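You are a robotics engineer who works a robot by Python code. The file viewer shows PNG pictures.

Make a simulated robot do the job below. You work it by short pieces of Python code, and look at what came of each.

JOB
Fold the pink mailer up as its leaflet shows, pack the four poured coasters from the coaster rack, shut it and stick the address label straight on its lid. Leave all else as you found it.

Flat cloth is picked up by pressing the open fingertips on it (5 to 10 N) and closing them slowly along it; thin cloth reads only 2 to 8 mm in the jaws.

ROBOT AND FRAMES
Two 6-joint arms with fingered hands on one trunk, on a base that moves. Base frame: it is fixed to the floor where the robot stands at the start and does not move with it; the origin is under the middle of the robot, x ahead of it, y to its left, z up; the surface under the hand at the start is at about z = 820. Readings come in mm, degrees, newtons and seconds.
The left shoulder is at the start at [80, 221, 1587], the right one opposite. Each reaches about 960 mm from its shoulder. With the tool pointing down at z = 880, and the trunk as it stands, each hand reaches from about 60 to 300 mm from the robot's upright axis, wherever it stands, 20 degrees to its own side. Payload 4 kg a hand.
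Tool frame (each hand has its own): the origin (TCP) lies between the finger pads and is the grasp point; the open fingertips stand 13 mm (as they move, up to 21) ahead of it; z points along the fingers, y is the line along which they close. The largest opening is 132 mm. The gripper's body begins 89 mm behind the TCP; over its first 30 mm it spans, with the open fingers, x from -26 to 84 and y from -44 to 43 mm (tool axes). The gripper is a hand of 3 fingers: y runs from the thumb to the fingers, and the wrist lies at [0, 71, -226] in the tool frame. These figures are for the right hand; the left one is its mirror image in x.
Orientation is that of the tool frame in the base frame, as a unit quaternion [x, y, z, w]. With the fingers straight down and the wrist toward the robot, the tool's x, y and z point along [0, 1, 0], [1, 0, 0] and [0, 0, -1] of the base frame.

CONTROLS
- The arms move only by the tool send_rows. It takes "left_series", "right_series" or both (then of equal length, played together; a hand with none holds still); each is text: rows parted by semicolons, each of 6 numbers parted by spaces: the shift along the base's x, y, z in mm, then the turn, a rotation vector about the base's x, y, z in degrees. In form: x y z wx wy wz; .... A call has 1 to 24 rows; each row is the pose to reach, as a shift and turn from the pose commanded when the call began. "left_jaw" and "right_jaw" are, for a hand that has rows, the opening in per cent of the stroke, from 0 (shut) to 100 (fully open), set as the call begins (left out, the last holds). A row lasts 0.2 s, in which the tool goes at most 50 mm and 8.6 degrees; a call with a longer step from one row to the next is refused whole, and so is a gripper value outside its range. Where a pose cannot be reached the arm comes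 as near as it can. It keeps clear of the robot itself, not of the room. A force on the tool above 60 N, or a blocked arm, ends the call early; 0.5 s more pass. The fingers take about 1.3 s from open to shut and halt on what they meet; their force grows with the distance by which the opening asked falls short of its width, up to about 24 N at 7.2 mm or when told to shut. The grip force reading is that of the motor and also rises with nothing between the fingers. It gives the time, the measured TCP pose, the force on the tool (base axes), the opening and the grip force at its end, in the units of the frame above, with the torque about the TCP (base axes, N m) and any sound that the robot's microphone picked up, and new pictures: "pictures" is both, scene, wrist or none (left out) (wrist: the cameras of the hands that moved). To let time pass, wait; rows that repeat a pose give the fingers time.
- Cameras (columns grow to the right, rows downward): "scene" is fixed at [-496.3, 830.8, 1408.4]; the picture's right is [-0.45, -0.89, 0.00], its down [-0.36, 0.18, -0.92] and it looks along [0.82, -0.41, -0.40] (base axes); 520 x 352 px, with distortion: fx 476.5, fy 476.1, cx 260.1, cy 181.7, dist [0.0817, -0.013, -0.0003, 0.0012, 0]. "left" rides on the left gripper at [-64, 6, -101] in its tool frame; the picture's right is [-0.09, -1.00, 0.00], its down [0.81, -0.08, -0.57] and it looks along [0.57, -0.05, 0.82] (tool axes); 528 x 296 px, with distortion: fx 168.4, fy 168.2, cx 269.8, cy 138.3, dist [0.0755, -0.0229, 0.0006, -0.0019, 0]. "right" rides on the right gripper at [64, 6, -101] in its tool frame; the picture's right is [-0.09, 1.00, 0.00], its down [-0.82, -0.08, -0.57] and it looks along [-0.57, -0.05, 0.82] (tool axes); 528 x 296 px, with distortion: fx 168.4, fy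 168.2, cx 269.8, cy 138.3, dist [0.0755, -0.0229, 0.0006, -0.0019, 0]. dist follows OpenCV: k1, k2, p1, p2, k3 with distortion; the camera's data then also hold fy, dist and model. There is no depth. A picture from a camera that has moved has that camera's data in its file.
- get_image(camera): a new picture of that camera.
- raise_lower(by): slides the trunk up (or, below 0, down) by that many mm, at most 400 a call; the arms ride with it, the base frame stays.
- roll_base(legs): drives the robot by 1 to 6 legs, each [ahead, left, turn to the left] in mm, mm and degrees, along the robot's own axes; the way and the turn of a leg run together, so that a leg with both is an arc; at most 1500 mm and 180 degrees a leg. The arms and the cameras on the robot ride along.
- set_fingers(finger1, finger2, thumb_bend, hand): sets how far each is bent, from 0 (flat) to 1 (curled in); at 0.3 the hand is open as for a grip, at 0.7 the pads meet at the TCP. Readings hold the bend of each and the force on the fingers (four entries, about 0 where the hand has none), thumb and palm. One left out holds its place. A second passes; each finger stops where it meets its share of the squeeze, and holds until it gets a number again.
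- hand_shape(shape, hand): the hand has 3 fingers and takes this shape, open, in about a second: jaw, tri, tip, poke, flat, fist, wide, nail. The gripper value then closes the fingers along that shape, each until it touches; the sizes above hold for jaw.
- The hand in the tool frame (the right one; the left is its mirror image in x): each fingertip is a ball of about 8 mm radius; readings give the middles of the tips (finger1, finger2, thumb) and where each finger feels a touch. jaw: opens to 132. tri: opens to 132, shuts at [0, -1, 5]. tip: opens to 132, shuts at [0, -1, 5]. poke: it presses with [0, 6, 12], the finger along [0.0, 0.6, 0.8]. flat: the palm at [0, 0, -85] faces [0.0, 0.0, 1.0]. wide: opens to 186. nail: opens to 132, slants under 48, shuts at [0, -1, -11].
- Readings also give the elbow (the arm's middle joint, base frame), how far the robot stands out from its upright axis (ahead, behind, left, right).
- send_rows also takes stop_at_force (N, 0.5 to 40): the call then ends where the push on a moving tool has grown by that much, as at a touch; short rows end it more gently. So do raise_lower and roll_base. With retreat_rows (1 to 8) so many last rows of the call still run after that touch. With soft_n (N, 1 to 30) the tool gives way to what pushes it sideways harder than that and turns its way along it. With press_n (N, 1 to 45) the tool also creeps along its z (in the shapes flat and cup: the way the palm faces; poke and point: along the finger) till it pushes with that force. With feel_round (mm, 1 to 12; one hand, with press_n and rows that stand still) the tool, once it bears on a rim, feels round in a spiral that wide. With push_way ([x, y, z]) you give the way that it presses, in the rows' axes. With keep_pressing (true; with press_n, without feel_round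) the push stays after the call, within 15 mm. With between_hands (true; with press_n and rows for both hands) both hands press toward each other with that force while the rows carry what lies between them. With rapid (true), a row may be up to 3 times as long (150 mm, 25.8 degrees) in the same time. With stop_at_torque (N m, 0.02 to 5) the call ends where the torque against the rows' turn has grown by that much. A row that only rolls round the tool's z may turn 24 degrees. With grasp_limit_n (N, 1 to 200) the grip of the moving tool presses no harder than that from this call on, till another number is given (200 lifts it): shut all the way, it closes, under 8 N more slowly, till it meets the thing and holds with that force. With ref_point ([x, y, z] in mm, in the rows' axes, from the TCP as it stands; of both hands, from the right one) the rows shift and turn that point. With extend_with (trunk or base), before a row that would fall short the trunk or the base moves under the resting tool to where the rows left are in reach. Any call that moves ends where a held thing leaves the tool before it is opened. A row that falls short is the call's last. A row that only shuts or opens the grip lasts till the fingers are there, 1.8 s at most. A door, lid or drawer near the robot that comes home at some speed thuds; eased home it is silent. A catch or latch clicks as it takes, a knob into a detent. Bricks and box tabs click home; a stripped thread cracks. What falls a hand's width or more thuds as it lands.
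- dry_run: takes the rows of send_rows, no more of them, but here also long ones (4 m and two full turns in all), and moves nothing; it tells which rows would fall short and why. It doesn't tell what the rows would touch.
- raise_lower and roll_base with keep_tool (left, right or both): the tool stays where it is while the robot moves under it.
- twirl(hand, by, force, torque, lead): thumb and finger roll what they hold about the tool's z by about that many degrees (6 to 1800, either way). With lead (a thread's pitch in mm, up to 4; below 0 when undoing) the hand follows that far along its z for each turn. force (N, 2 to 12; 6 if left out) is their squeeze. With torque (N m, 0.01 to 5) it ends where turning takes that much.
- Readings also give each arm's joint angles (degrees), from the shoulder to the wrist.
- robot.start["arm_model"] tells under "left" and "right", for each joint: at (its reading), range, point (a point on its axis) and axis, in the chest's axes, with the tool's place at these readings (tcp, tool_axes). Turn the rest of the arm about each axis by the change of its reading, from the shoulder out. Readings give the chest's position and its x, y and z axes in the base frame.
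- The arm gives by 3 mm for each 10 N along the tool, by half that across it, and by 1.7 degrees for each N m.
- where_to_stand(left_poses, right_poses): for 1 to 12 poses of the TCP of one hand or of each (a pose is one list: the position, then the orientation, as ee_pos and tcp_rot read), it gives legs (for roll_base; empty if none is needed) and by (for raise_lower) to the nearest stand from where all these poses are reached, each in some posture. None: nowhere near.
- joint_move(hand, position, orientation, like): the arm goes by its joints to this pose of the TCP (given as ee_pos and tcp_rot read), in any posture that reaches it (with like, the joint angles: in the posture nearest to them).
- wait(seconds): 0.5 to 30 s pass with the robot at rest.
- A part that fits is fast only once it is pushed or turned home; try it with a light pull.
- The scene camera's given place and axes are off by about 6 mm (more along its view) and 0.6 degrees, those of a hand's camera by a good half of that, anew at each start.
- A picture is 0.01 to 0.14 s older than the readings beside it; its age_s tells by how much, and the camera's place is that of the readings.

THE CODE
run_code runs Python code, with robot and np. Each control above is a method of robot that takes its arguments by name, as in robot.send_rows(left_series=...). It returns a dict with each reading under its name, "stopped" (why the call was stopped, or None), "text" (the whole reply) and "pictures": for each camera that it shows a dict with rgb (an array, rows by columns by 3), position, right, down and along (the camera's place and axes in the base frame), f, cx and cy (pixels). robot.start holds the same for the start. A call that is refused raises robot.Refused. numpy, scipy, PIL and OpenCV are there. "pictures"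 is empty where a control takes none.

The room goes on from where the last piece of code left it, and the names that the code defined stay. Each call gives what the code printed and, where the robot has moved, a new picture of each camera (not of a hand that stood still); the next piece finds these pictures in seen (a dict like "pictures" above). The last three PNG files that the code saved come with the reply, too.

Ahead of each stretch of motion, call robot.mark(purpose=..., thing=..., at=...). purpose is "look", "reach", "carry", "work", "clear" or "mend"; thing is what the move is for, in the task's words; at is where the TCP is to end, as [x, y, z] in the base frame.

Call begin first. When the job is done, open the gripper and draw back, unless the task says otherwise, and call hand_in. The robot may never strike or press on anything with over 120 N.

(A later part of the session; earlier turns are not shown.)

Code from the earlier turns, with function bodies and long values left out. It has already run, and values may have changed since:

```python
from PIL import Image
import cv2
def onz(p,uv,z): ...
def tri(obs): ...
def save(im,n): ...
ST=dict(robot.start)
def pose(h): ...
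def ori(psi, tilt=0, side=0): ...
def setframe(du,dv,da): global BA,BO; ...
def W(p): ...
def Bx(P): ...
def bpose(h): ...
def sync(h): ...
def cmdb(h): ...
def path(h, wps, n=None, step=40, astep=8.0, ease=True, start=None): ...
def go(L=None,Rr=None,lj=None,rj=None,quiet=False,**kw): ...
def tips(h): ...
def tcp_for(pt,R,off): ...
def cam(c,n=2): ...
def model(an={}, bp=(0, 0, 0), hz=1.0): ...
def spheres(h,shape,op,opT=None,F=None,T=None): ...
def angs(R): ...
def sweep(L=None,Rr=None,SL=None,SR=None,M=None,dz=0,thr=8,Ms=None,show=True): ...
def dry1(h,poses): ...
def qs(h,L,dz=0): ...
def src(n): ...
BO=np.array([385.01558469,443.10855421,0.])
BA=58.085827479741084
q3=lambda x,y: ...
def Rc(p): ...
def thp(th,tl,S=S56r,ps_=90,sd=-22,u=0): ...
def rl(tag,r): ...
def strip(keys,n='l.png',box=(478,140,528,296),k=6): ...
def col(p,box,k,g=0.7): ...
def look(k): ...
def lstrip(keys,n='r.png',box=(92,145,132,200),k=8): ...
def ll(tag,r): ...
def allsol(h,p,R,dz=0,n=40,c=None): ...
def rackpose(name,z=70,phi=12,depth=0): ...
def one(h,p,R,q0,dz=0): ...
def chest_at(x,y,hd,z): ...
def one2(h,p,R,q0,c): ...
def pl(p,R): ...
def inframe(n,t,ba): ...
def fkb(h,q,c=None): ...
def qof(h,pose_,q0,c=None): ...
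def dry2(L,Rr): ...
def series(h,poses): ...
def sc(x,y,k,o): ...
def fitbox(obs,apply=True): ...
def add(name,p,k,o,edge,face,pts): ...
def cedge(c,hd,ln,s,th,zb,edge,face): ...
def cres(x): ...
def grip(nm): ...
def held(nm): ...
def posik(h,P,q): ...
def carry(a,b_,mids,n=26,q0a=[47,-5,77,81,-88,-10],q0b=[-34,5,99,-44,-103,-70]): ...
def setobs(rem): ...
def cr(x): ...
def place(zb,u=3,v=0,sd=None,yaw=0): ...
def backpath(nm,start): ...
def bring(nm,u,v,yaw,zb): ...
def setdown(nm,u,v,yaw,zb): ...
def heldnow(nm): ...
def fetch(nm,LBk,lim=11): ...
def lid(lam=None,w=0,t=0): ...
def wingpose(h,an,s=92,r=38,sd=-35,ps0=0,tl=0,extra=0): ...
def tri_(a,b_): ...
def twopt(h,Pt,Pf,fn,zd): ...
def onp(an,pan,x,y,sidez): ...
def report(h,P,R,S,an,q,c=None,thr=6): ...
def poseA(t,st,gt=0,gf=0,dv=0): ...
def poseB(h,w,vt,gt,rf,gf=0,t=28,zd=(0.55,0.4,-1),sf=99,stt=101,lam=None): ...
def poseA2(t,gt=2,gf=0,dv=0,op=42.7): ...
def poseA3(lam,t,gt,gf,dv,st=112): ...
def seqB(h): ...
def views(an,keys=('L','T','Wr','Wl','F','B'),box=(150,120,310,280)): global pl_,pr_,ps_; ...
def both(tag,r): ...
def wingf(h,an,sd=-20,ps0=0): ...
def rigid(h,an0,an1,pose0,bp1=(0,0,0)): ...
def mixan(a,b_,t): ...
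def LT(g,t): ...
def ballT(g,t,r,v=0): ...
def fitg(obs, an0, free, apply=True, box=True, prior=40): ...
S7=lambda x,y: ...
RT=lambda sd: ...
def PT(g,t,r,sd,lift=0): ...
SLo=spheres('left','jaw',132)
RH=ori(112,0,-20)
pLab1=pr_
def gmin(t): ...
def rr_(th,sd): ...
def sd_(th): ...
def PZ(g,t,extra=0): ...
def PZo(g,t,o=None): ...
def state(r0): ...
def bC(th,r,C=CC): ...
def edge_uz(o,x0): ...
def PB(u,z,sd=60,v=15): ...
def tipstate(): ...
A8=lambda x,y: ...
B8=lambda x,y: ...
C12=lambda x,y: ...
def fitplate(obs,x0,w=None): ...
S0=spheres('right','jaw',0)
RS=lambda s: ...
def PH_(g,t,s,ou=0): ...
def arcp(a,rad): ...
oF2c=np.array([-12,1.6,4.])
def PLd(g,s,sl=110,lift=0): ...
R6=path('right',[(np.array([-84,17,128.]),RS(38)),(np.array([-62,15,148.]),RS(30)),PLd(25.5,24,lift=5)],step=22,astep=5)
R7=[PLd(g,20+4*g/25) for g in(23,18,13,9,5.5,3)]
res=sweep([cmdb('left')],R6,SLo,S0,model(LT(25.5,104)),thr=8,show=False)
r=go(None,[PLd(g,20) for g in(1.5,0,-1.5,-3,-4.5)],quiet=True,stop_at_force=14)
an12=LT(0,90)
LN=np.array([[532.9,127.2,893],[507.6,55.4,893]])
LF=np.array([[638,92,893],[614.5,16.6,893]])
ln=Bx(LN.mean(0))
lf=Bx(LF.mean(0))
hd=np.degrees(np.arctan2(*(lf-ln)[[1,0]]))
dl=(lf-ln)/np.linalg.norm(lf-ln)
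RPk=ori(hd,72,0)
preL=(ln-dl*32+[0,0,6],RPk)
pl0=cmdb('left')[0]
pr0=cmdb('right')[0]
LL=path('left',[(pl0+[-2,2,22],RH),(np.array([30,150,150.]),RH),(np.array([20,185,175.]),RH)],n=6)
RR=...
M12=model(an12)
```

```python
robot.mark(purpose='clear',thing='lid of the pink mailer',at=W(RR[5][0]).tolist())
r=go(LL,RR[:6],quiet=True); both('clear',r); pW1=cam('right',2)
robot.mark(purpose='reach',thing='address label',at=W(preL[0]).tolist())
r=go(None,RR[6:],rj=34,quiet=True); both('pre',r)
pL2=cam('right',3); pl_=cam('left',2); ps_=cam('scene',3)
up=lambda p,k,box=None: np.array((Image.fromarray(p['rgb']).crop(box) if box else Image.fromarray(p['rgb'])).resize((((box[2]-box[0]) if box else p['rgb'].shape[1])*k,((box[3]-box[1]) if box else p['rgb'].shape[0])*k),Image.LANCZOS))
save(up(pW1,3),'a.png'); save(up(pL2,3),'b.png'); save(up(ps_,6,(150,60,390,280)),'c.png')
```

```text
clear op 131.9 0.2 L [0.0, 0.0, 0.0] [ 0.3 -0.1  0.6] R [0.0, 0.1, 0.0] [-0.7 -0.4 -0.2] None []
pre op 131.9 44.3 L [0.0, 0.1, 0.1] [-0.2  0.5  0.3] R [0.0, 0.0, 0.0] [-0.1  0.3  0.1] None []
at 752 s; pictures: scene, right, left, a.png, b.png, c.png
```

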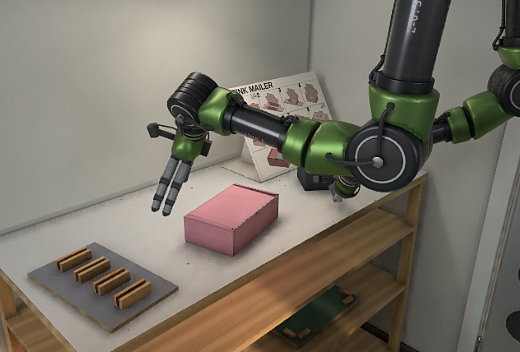

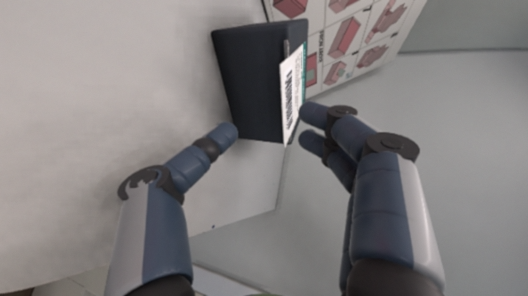

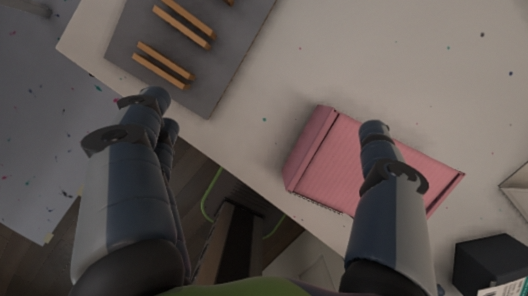

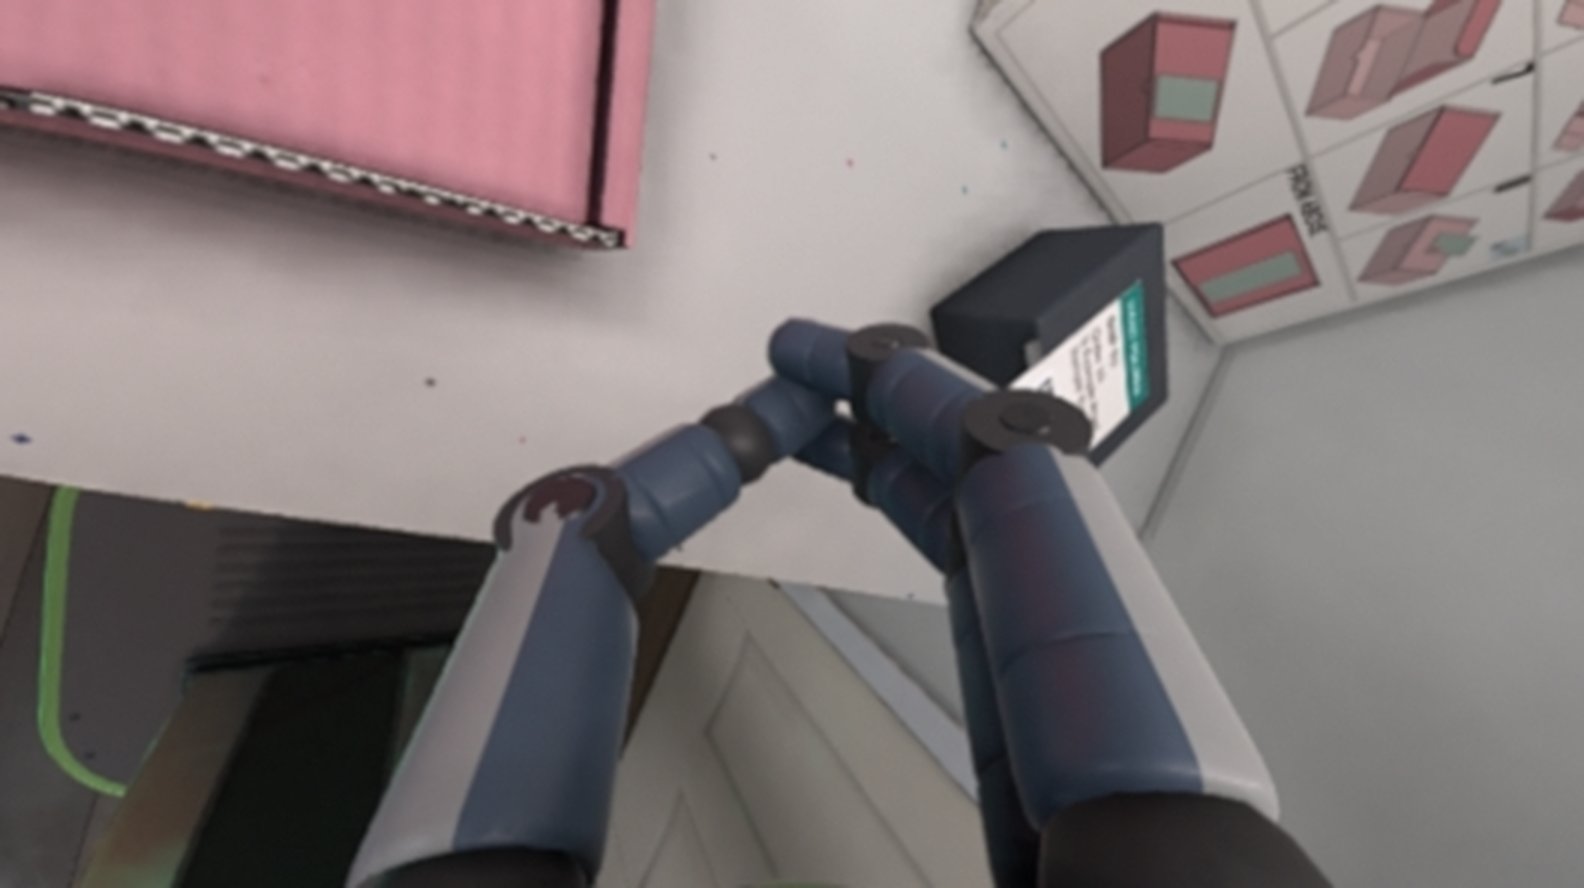

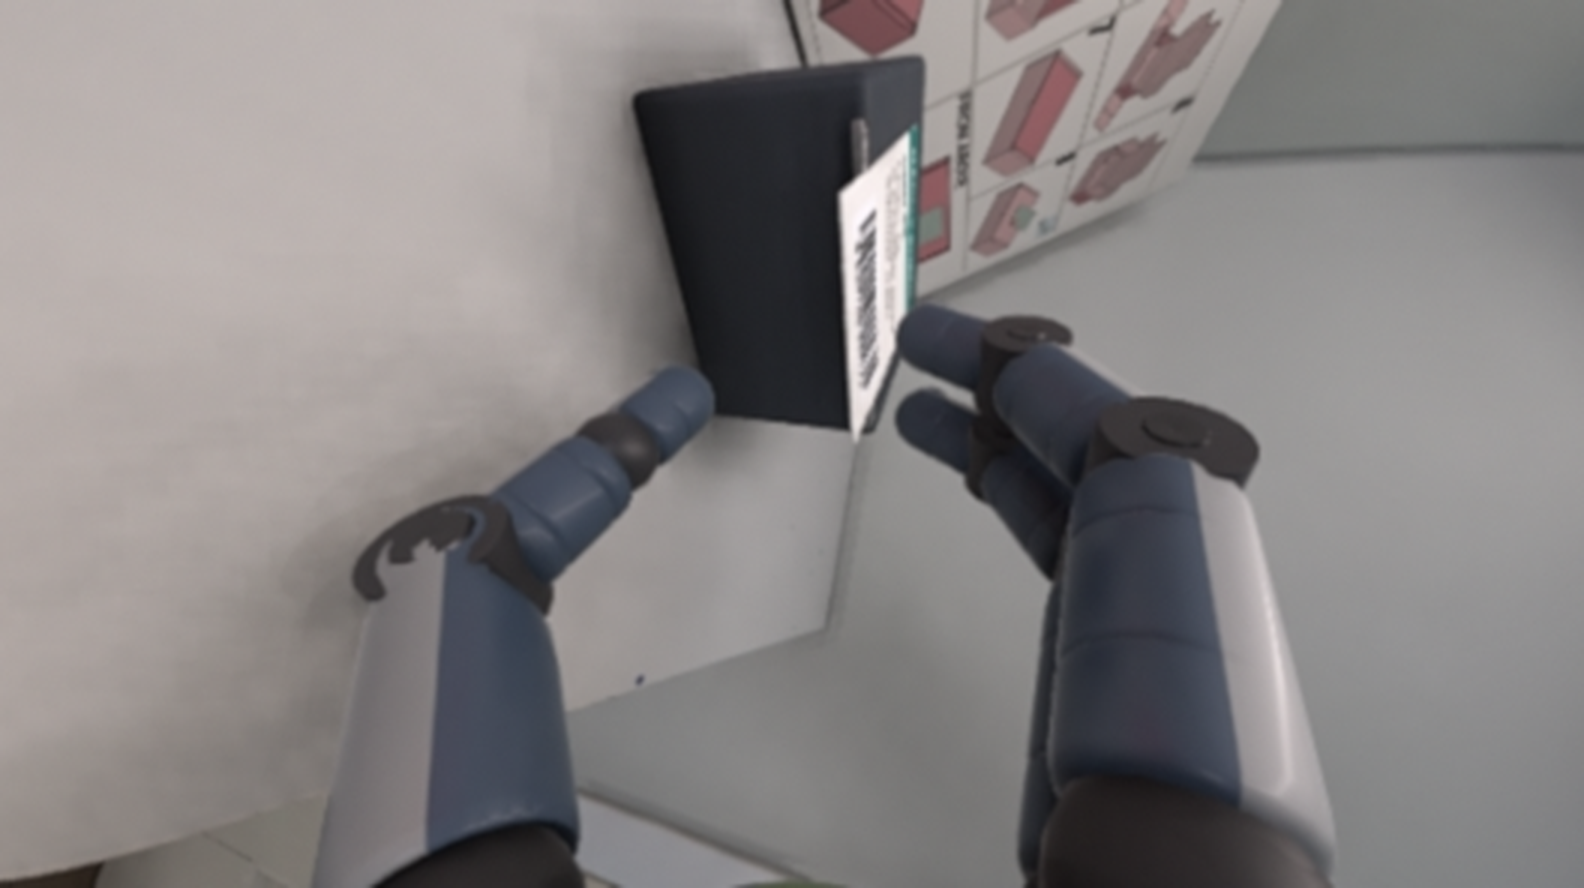

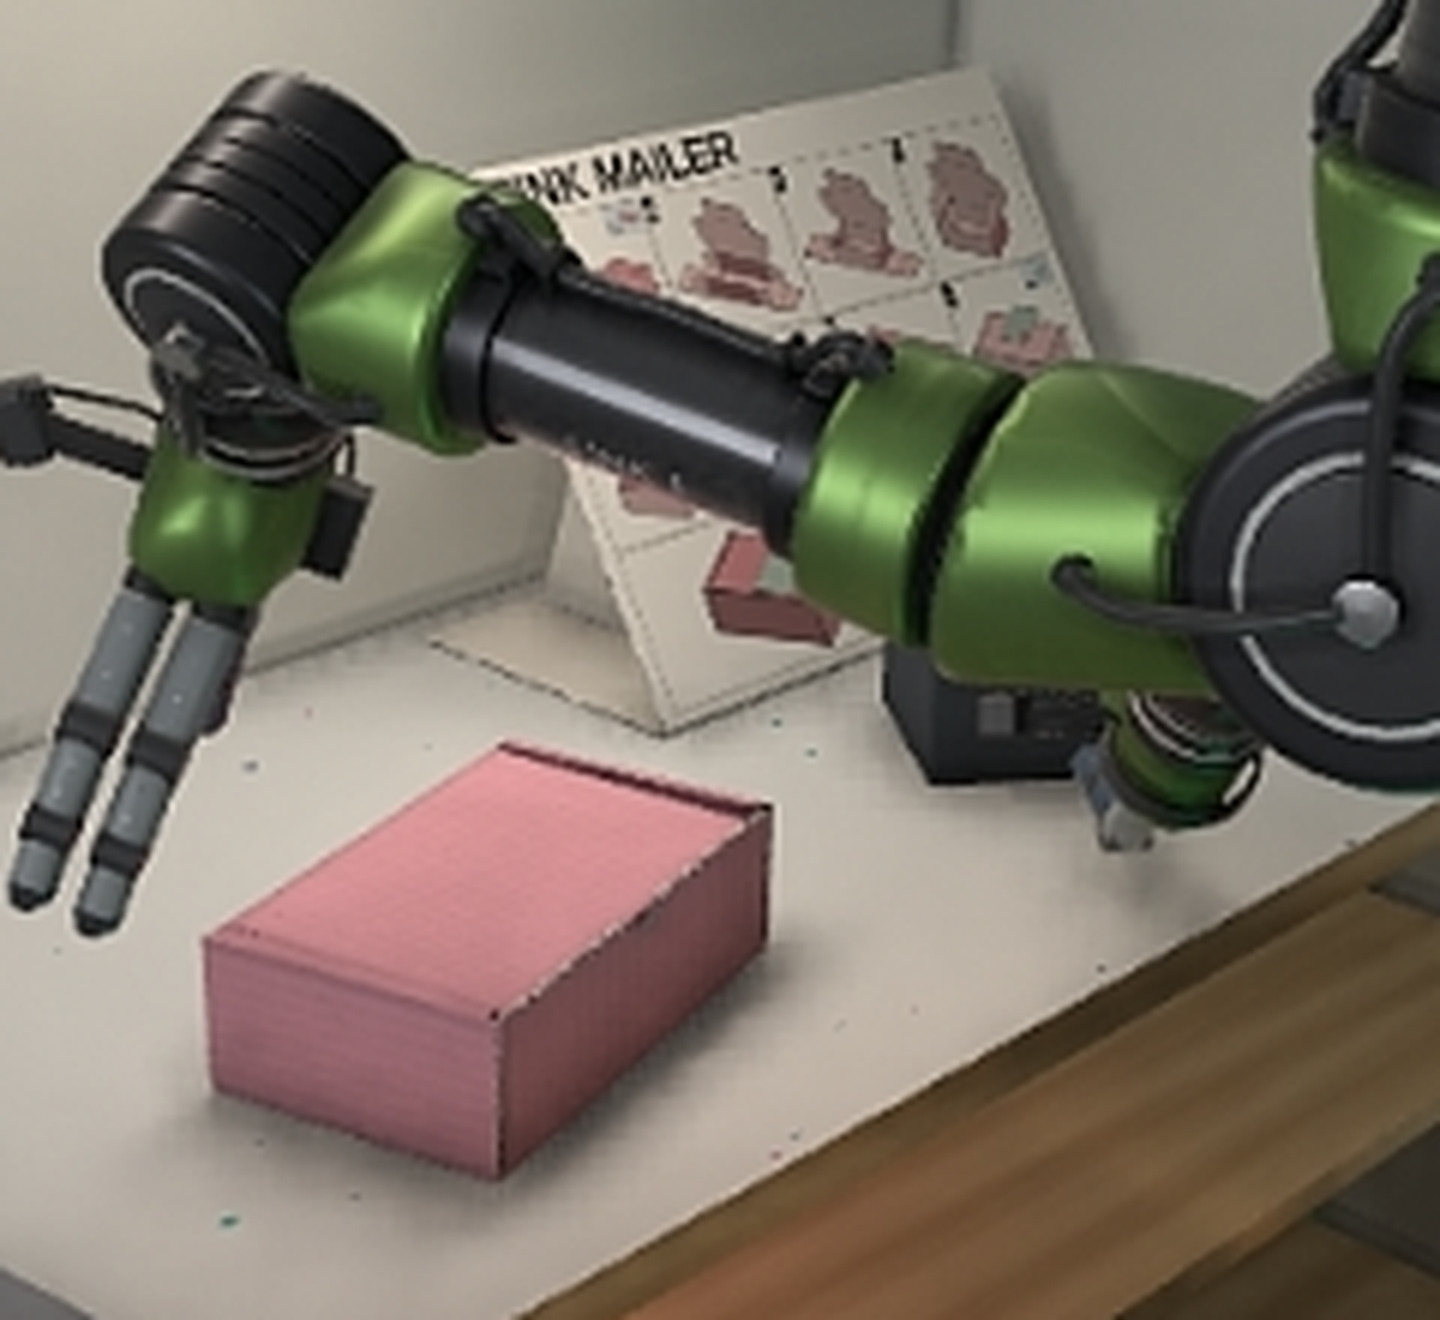

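```python
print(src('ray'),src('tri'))
def und(p,uv):
    K=np.array([[p['f'],0,p['cx']],[0,p.get('fy',p['f']),p['cy']],[0,0,1]]); return cv2.undistortPoints(np.array(uv,float).reshape(-1,1,2),K,np.array(p['dist'],float)).reshape(-1,2)
cs=[q3(1292,213),q3(1321,286),q3(1214,317),q3(1172,265)]; dst=np.array([[-109.5,-68],[109.5,-68],[109.5,68],[-109.5,68]],np.float32)
Hm=cv2.getPerspectiveTransform(dst,und(pW1,cs).astype(np.float32))
gx,gy=np.meshgrid(np.arange(-150,150,.25),np.arange(-110,110,.25)); n_=cv2.perspectiveTransform(np.stack([gx,gy],-1).reshape(-1,1,2).astype(np.float32),Hm).reshape(-1,2)
K=np.array([[pW1['f'],0,pW1['cx']],[0,pW1['fy'],pW1['cy']],[0,0,1]]); uv=cv2.projectPoints(np.c_[n_,np.ones(len(n_))].astype(float),np.zeros(3),np.zeros(3),K,np.array(pW1['dist'],float))[0].reshape(gx.shape+(2,)).astype(np.float32)
im=cv2.remap(pW1['rgb'],uv[...,0],uv[...,1],cv2.INTER_CUBIC); cv2.line(im,(600,0),(600,880),(0,0,255),1); cv2.line(im,(0,440),(1200,440),(0,0,255),1); save(im,'a.png')
save(up(pL2,8,(200,10,330,160)),'b.png'); save(up(pW1,10,(300,60,450,165)),'c.png')
```

```text
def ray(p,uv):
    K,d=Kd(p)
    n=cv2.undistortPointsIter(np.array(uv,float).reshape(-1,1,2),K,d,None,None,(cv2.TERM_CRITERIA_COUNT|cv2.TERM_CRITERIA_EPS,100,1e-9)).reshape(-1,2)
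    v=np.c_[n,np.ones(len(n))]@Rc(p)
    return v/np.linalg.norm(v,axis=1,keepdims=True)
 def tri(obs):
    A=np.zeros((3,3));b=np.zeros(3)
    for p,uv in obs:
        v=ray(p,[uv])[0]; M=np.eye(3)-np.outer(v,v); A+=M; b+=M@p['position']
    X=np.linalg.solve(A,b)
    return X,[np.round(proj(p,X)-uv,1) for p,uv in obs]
at 752 s; pictures: a.png, b.png, c.png
```

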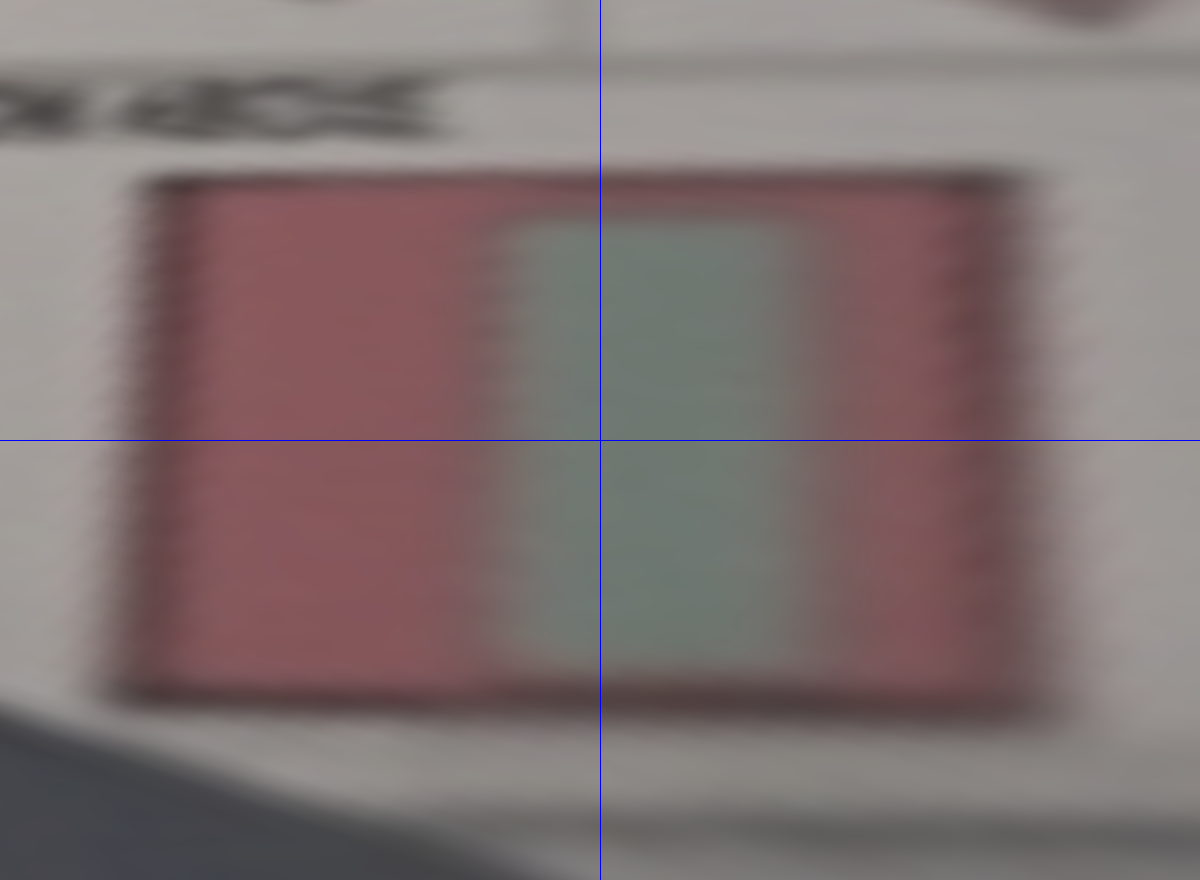

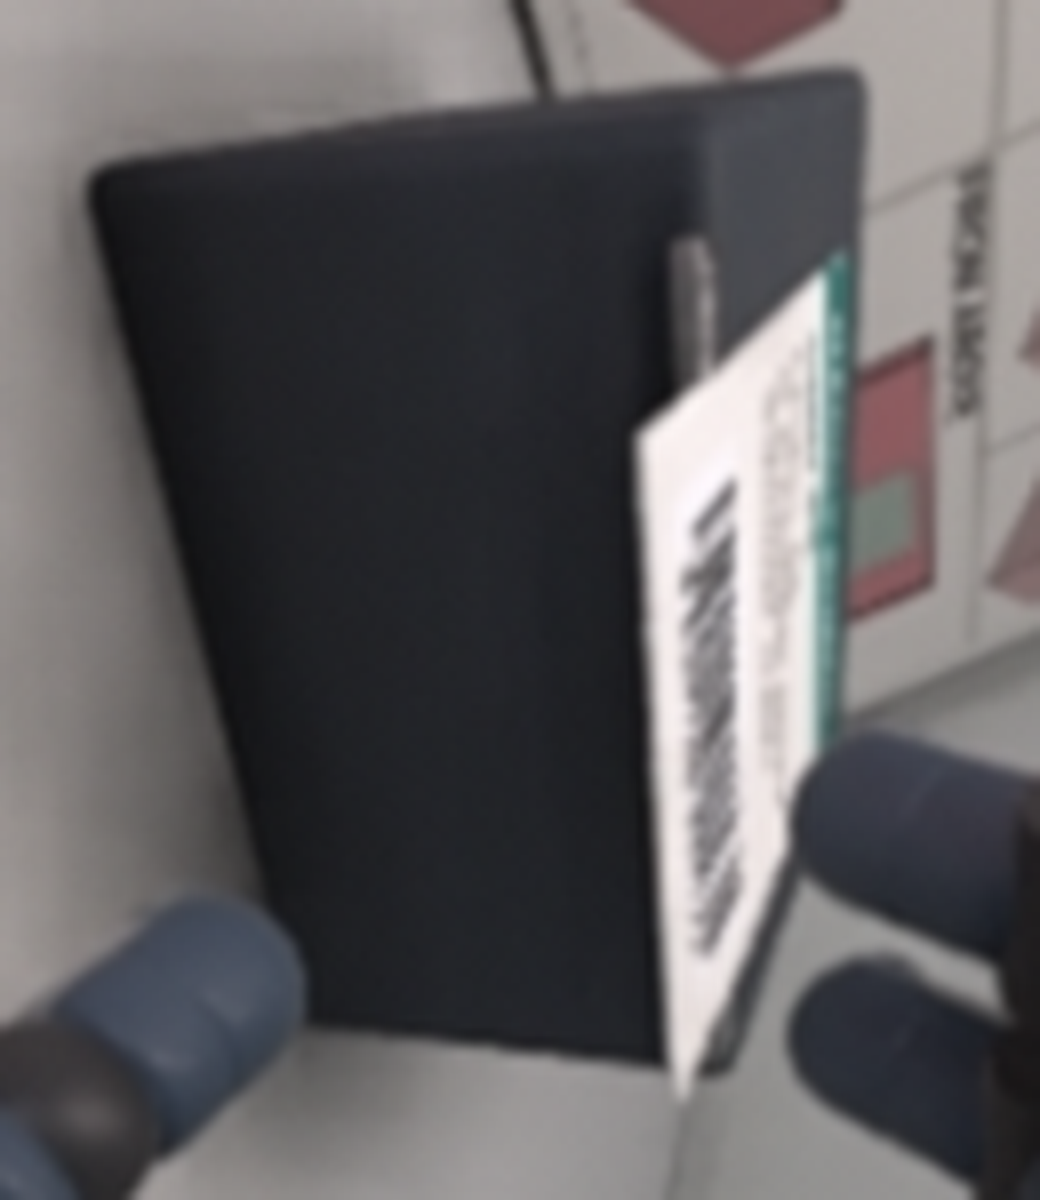

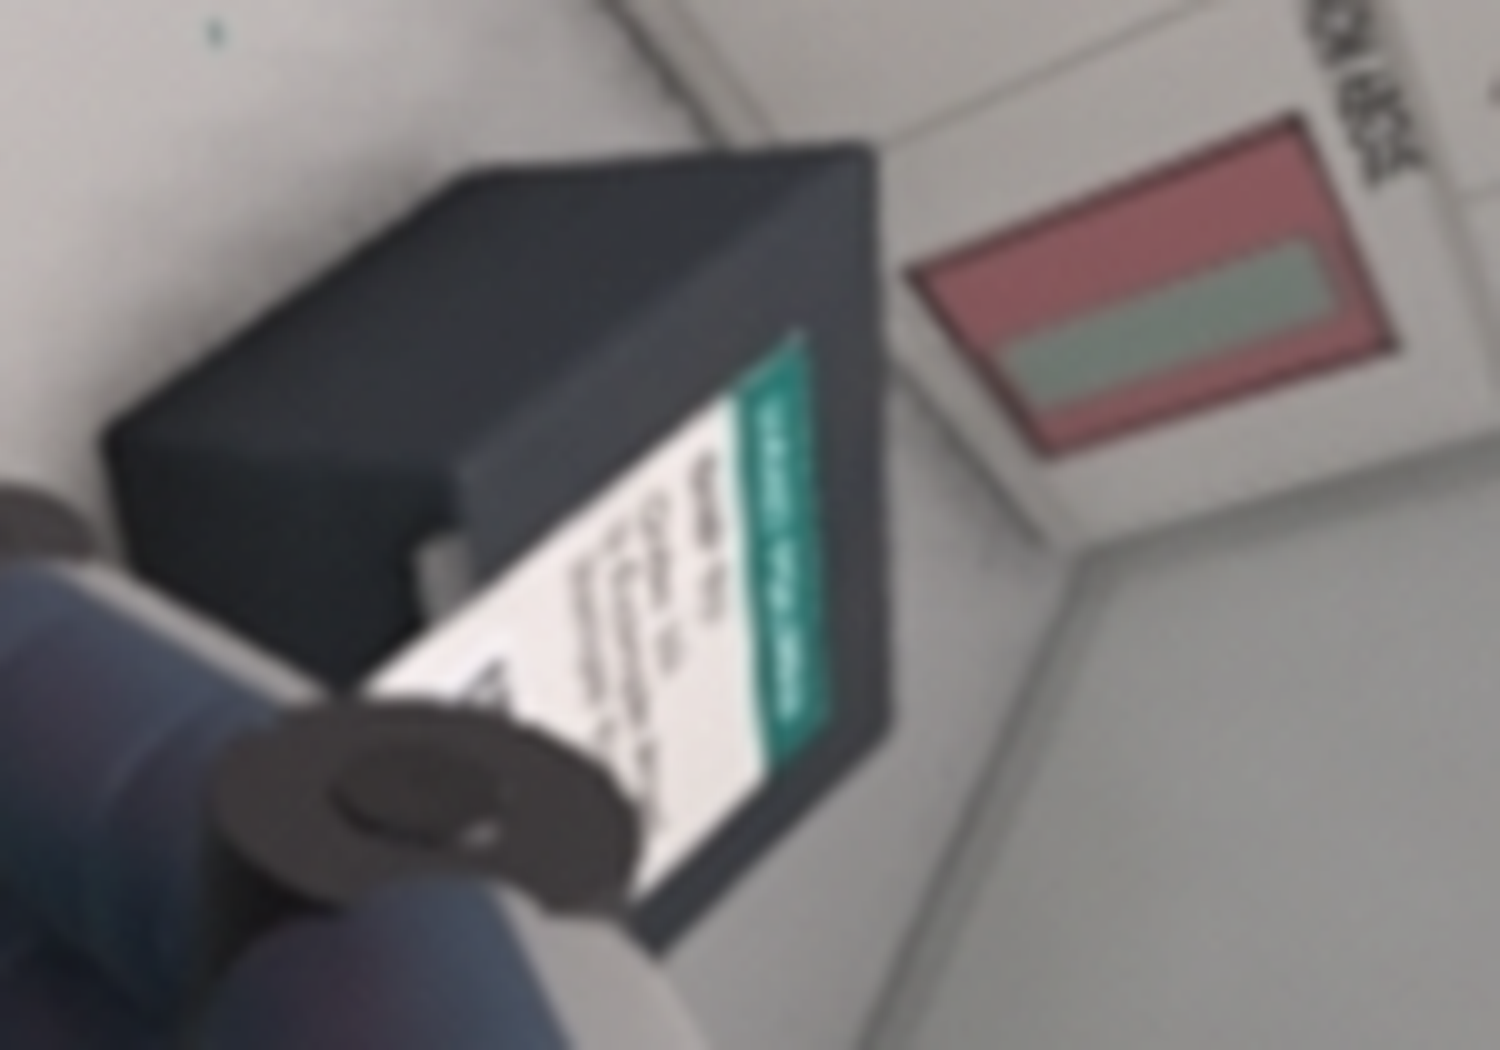

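```python
b8=lambda x,y: sc(x,y,8,(200,10)); a7=lambda x,y: sc(x,y,7,(400,80)); c10=lambda x,y: sc(x,y,10,(300,60))
NL,e=tri([(pL2,b8(636,433)),(pLab1,a7(385,720))]); print('NL',np.round(NL,1),e)
NR,e=tri([(pL2,b8(682,1105)),(pLab1,a7(655,1114))]); print('NR',np.round(NR,1),e)
FL,e=tri([(pL2,b8(843,248)),(pW1,c10(803,326))]); print('FL',np.round(FL,1),e)
BAR,e=tri([(pL2,b8(690,238)),(pLab1,a7(465,583)),(pW1,c10(417,548))]); print('bar',np.round(BAR,1),e)
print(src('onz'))
for z in(892,893,894,895):
    P=[onz(pW1,[c10(803,326)],z),onz(pW1,[c10(831,720)],z),onz(pLab1,[a7(385,720)],z),onz(pLab1,[a7(655,1114)],z),onz(pLab1,[a7(890,430)],z),onz(pW1,[c10(380,672)],z)]
    P=[np.ravel(x) for x in P]; h_=lambda a,b_: round(np.degrees(np.arctan2(*(b_-a)[[1,0]])),1)
    print(z,np.round(P,1)[:4,:2].tolist(),'w',np.round([np.linalg.norm(P[0]-P[1]),np.linalg.norm(P[2]-P[3])],1),'len',round(np.linalg.norm(P[0]-P[2]),1),'heads',h_(P[2],P[0]),h_(P[3],P[1]),h_(P[2],P[4]),h_(P[5],P[0]),h_(P[3],P[2])-90,h_(P[1],P[0])-90)
print(np.round(pose('right')[0],1),np.round(bpose('right')[0]-preL[0],1),angs(bpose('right')[1]))
```

```text
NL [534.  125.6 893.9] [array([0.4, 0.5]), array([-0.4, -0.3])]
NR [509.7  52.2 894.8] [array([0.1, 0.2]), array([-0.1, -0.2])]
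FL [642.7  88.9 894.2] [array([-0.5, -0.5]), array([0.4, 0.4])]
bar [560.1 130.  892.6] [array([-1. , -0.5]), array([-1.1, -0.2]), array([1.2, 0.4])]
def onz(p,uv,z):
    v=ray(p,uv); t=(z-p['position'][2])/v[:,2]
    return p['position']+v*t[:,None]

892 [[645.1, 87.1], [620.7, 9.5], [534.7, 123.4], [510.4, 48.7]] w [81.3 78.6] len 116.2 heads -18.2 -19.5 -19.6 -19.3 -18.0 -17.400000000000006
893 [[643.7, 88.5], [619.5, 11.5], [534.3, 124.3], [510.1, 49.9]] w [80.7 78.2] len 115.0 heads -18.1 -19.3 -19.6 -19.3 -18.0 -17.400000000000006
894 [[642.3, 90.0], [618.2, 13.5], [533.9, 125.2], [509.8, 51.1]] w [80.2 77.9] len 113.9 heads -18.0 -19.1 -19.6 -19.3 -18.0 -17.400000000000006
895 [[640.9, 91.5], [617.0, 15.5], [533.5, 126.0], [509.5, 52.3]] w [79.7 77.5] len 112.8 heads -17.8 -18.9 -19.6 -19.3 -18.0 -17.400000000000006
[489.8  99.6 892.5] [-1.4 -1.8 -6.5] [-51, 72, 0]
at 752 s; pictures: none, as the robot has not moved
```

```python
sync('right'); ln=Bx([521.9,88.9,894.3]); hd=-18.6-BA; dl=np.array([np.cos(np.radians(hd)),np.sin(np.radians(hd)),0]); RPk=ori(hd,80,0)
gp=tcp_for(ln+dl*11.5,RPk,[0,0,4.5])
RR=path('right',[(gp-dl*14+[0,0,0.5],ori(hd,78,0)),(gp,RPk)],n=4); print(dry1('right',RR))
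robot.mark(purpose='reach',thing='address label',at=W(gp).tolist())
r=go(None,RR,rj=22,quiet=True); both('at',r); err=bpose('right')[0]-gp; print('err',np.round([err@dl,err@np.array([-dl[1],dl[0],0]),err[2]],1),angs(bpose('right')[1]),hd)
print(np.round([[ (t-ln)@dl,(t-ln)@np.array([-dl[1],dl[0],0]),(t-ln)[2]] for t in tips('right')],1))
pL3=cam('right',2); save(up(pL3,5,(130,0,400,200)),'b.png')
```

```text
['every row is in reach']
at op 131.9 29.7 L [0.0, 0.0, 0.0] [-0.2 -0.1  0.3] R [0.0, 0.0, 0.1] [ 0.1 -0.4  0.2] None []
err [1.3 1.9 1.2] [-51, 80, 0] -50.63015762928209
[[ 17.6  13.8  22.7]
 [ 17.3 -10.4  22. ]
 [  7.9   2.2 -21.9]]
at 753 s; pictures: scene, right, b.png
```

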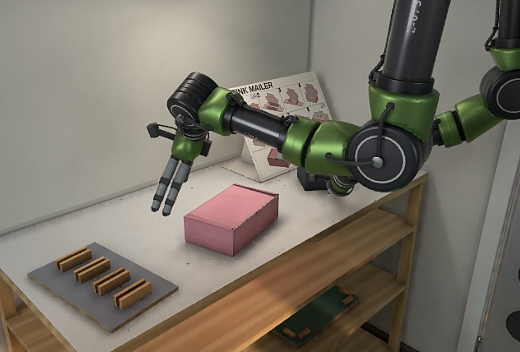

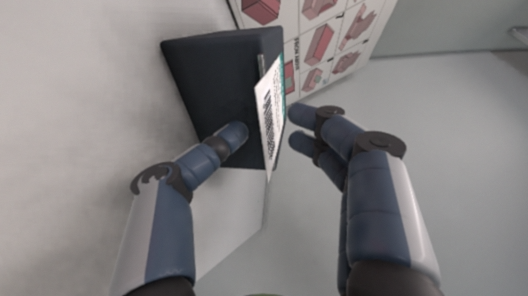

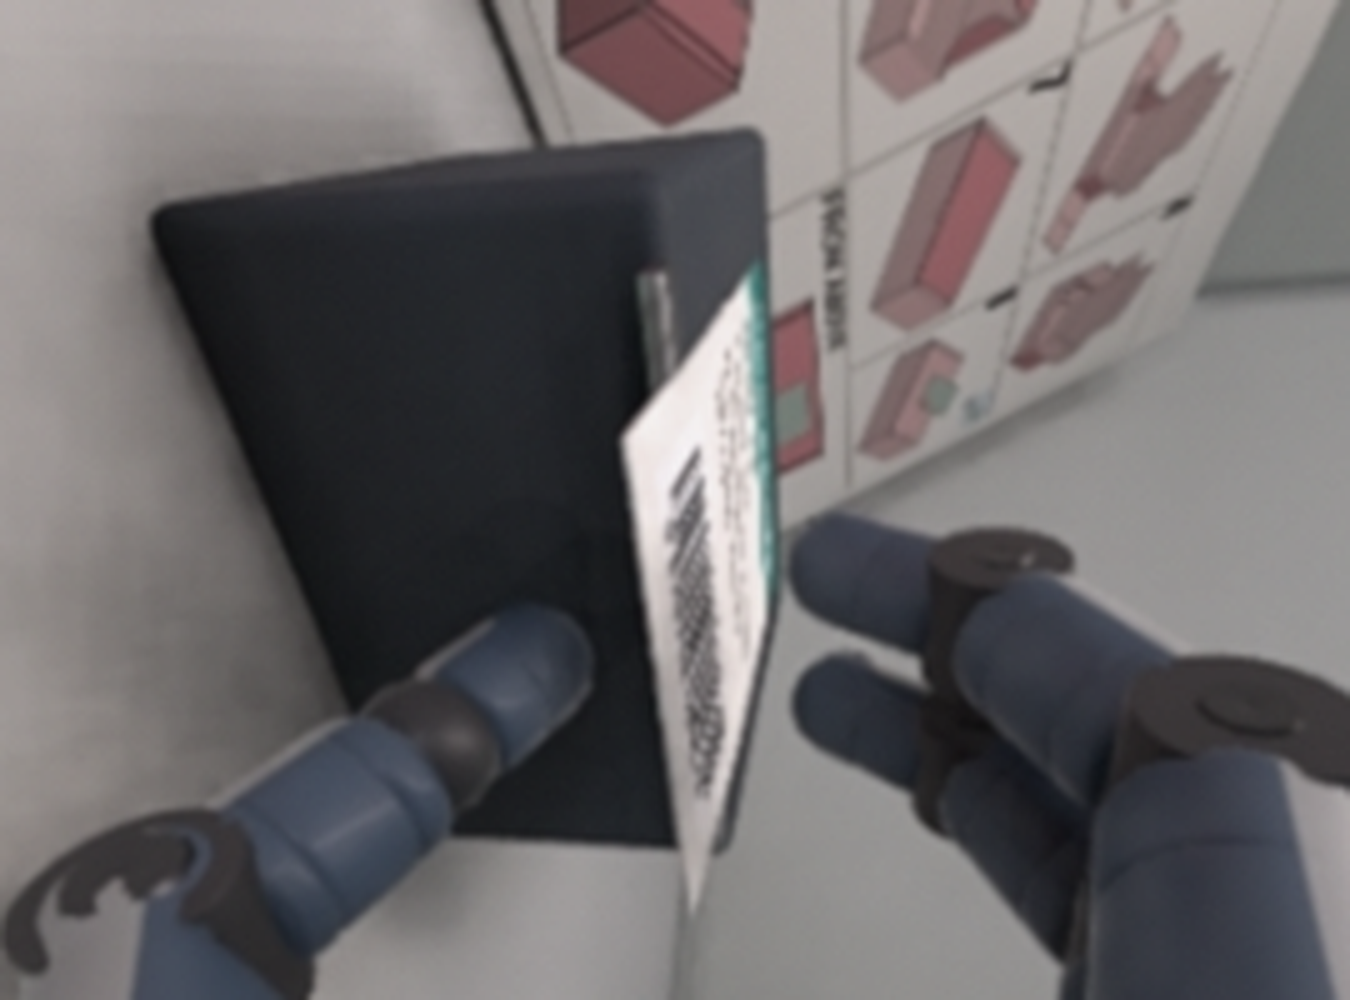

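```python
r=go(None,[cmdb('right')]*3,rj=0,quiet=True,grasp_limit_n=10); both('pinch',r)
if ST['right_opening']>4: r=go(None,[cmdb('right')]*3,quiet=True); both('pinch',r)
print(ST['right_fingertips'],ST['right_grip_force'],r.get('right_touch'))
pL4=cam('right',2); save(up(pL4,5,(130,0,400,200)),'b.png')
```

```text
pinch op 131.9 0.0 L [0.1, 0.0, 0.1] [-0.4 -0.3 -0.7] R [5.3, 4.2, 5.7] [1. 1. 1.] None []
[[11.4, 8.6, 4.7], [-12.2, 9.8, 5.5], [0.7, -5.2, 4.1]] 9.4 [[12.1, 3.5, 6.4], [-11.7, 2.3, 5.1], [0.4, 1.9, 2.9]]
at 755 s; pictures: scene, right, b.png
```

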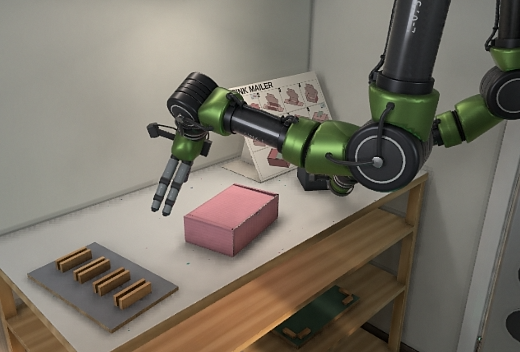

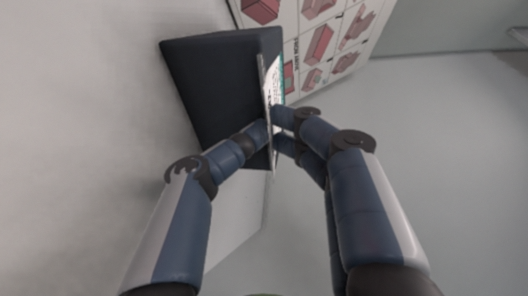

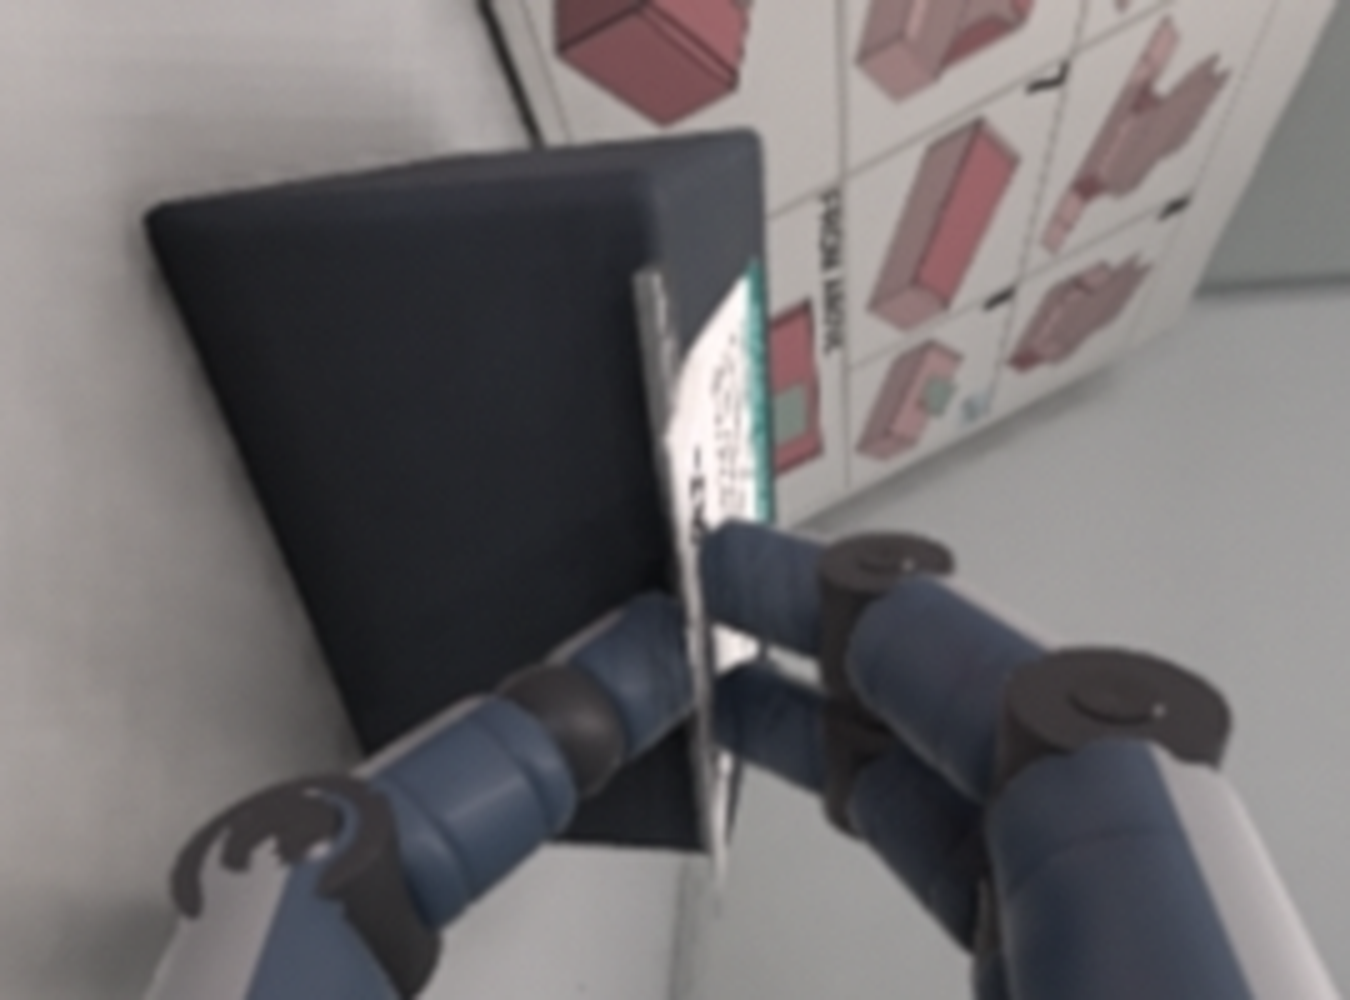

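```python
oL=np.array([0,2,4.7]); pc,Rc_=cmdb('right'); pp0=pc+Rc_@oL
def peel(x,ph,tl,up_=0):
    R=ori(hd,tl,0); return (tcp_for(pp0+dl*(17+x)*(1-np.cos(np.radians(ph)))+[0,0,(17+x)*np.sin(np.radians(ph))+up_],R,oL),R)
RR=[peel(5,20,75),peel(15,30,69),peel(30,36,63),peel(50,40,59),peel(70,40,57),peel(88,40,57),peel(88,40,57,15)]
print(dry1('right',RR))
robot.mark(purpose='carry',thing='address label (peel it off the dispenser)',at=W(RR[-1][0]).tolist())
r=go(None,RR,quiet=True,stop_at_force=6); both('peel',r); print(ST['right_fingertips'],np.round(bpose('right')[0]-pc,1))
pL5=cam('right',2); save(up(pL5,5,(100,0,400,200)),'b.png'); pl_=cam('left',2); save(up(pl_,6,(380,180,528,296)),'l.png'); ps_=cam('scene',2); save(up(ps_,8,(270,120,400,220)),'s.png')
```

```text
['every row is in reach']
peel op 131.9 0.0 L [0.0, 0.1, 0.0] [0.6 0.1 1.1] R [4.3, 3.4, 8.9] [ 1.9 -0.4 -1.4] stopped in row 2 (right hand): the force on the tool changed by as much as was asked; the commanded pose now lies on the row's line, as far along as the tool got []
[[12.1, 7.0, 4.8], [-11.7, 7.0, 4.1], [-0.1, -5.8, 3.9]] [ 2.2 -0.4  6.3]
at 756 s; pictures: scene, right, b.png, l.png, s.png
```

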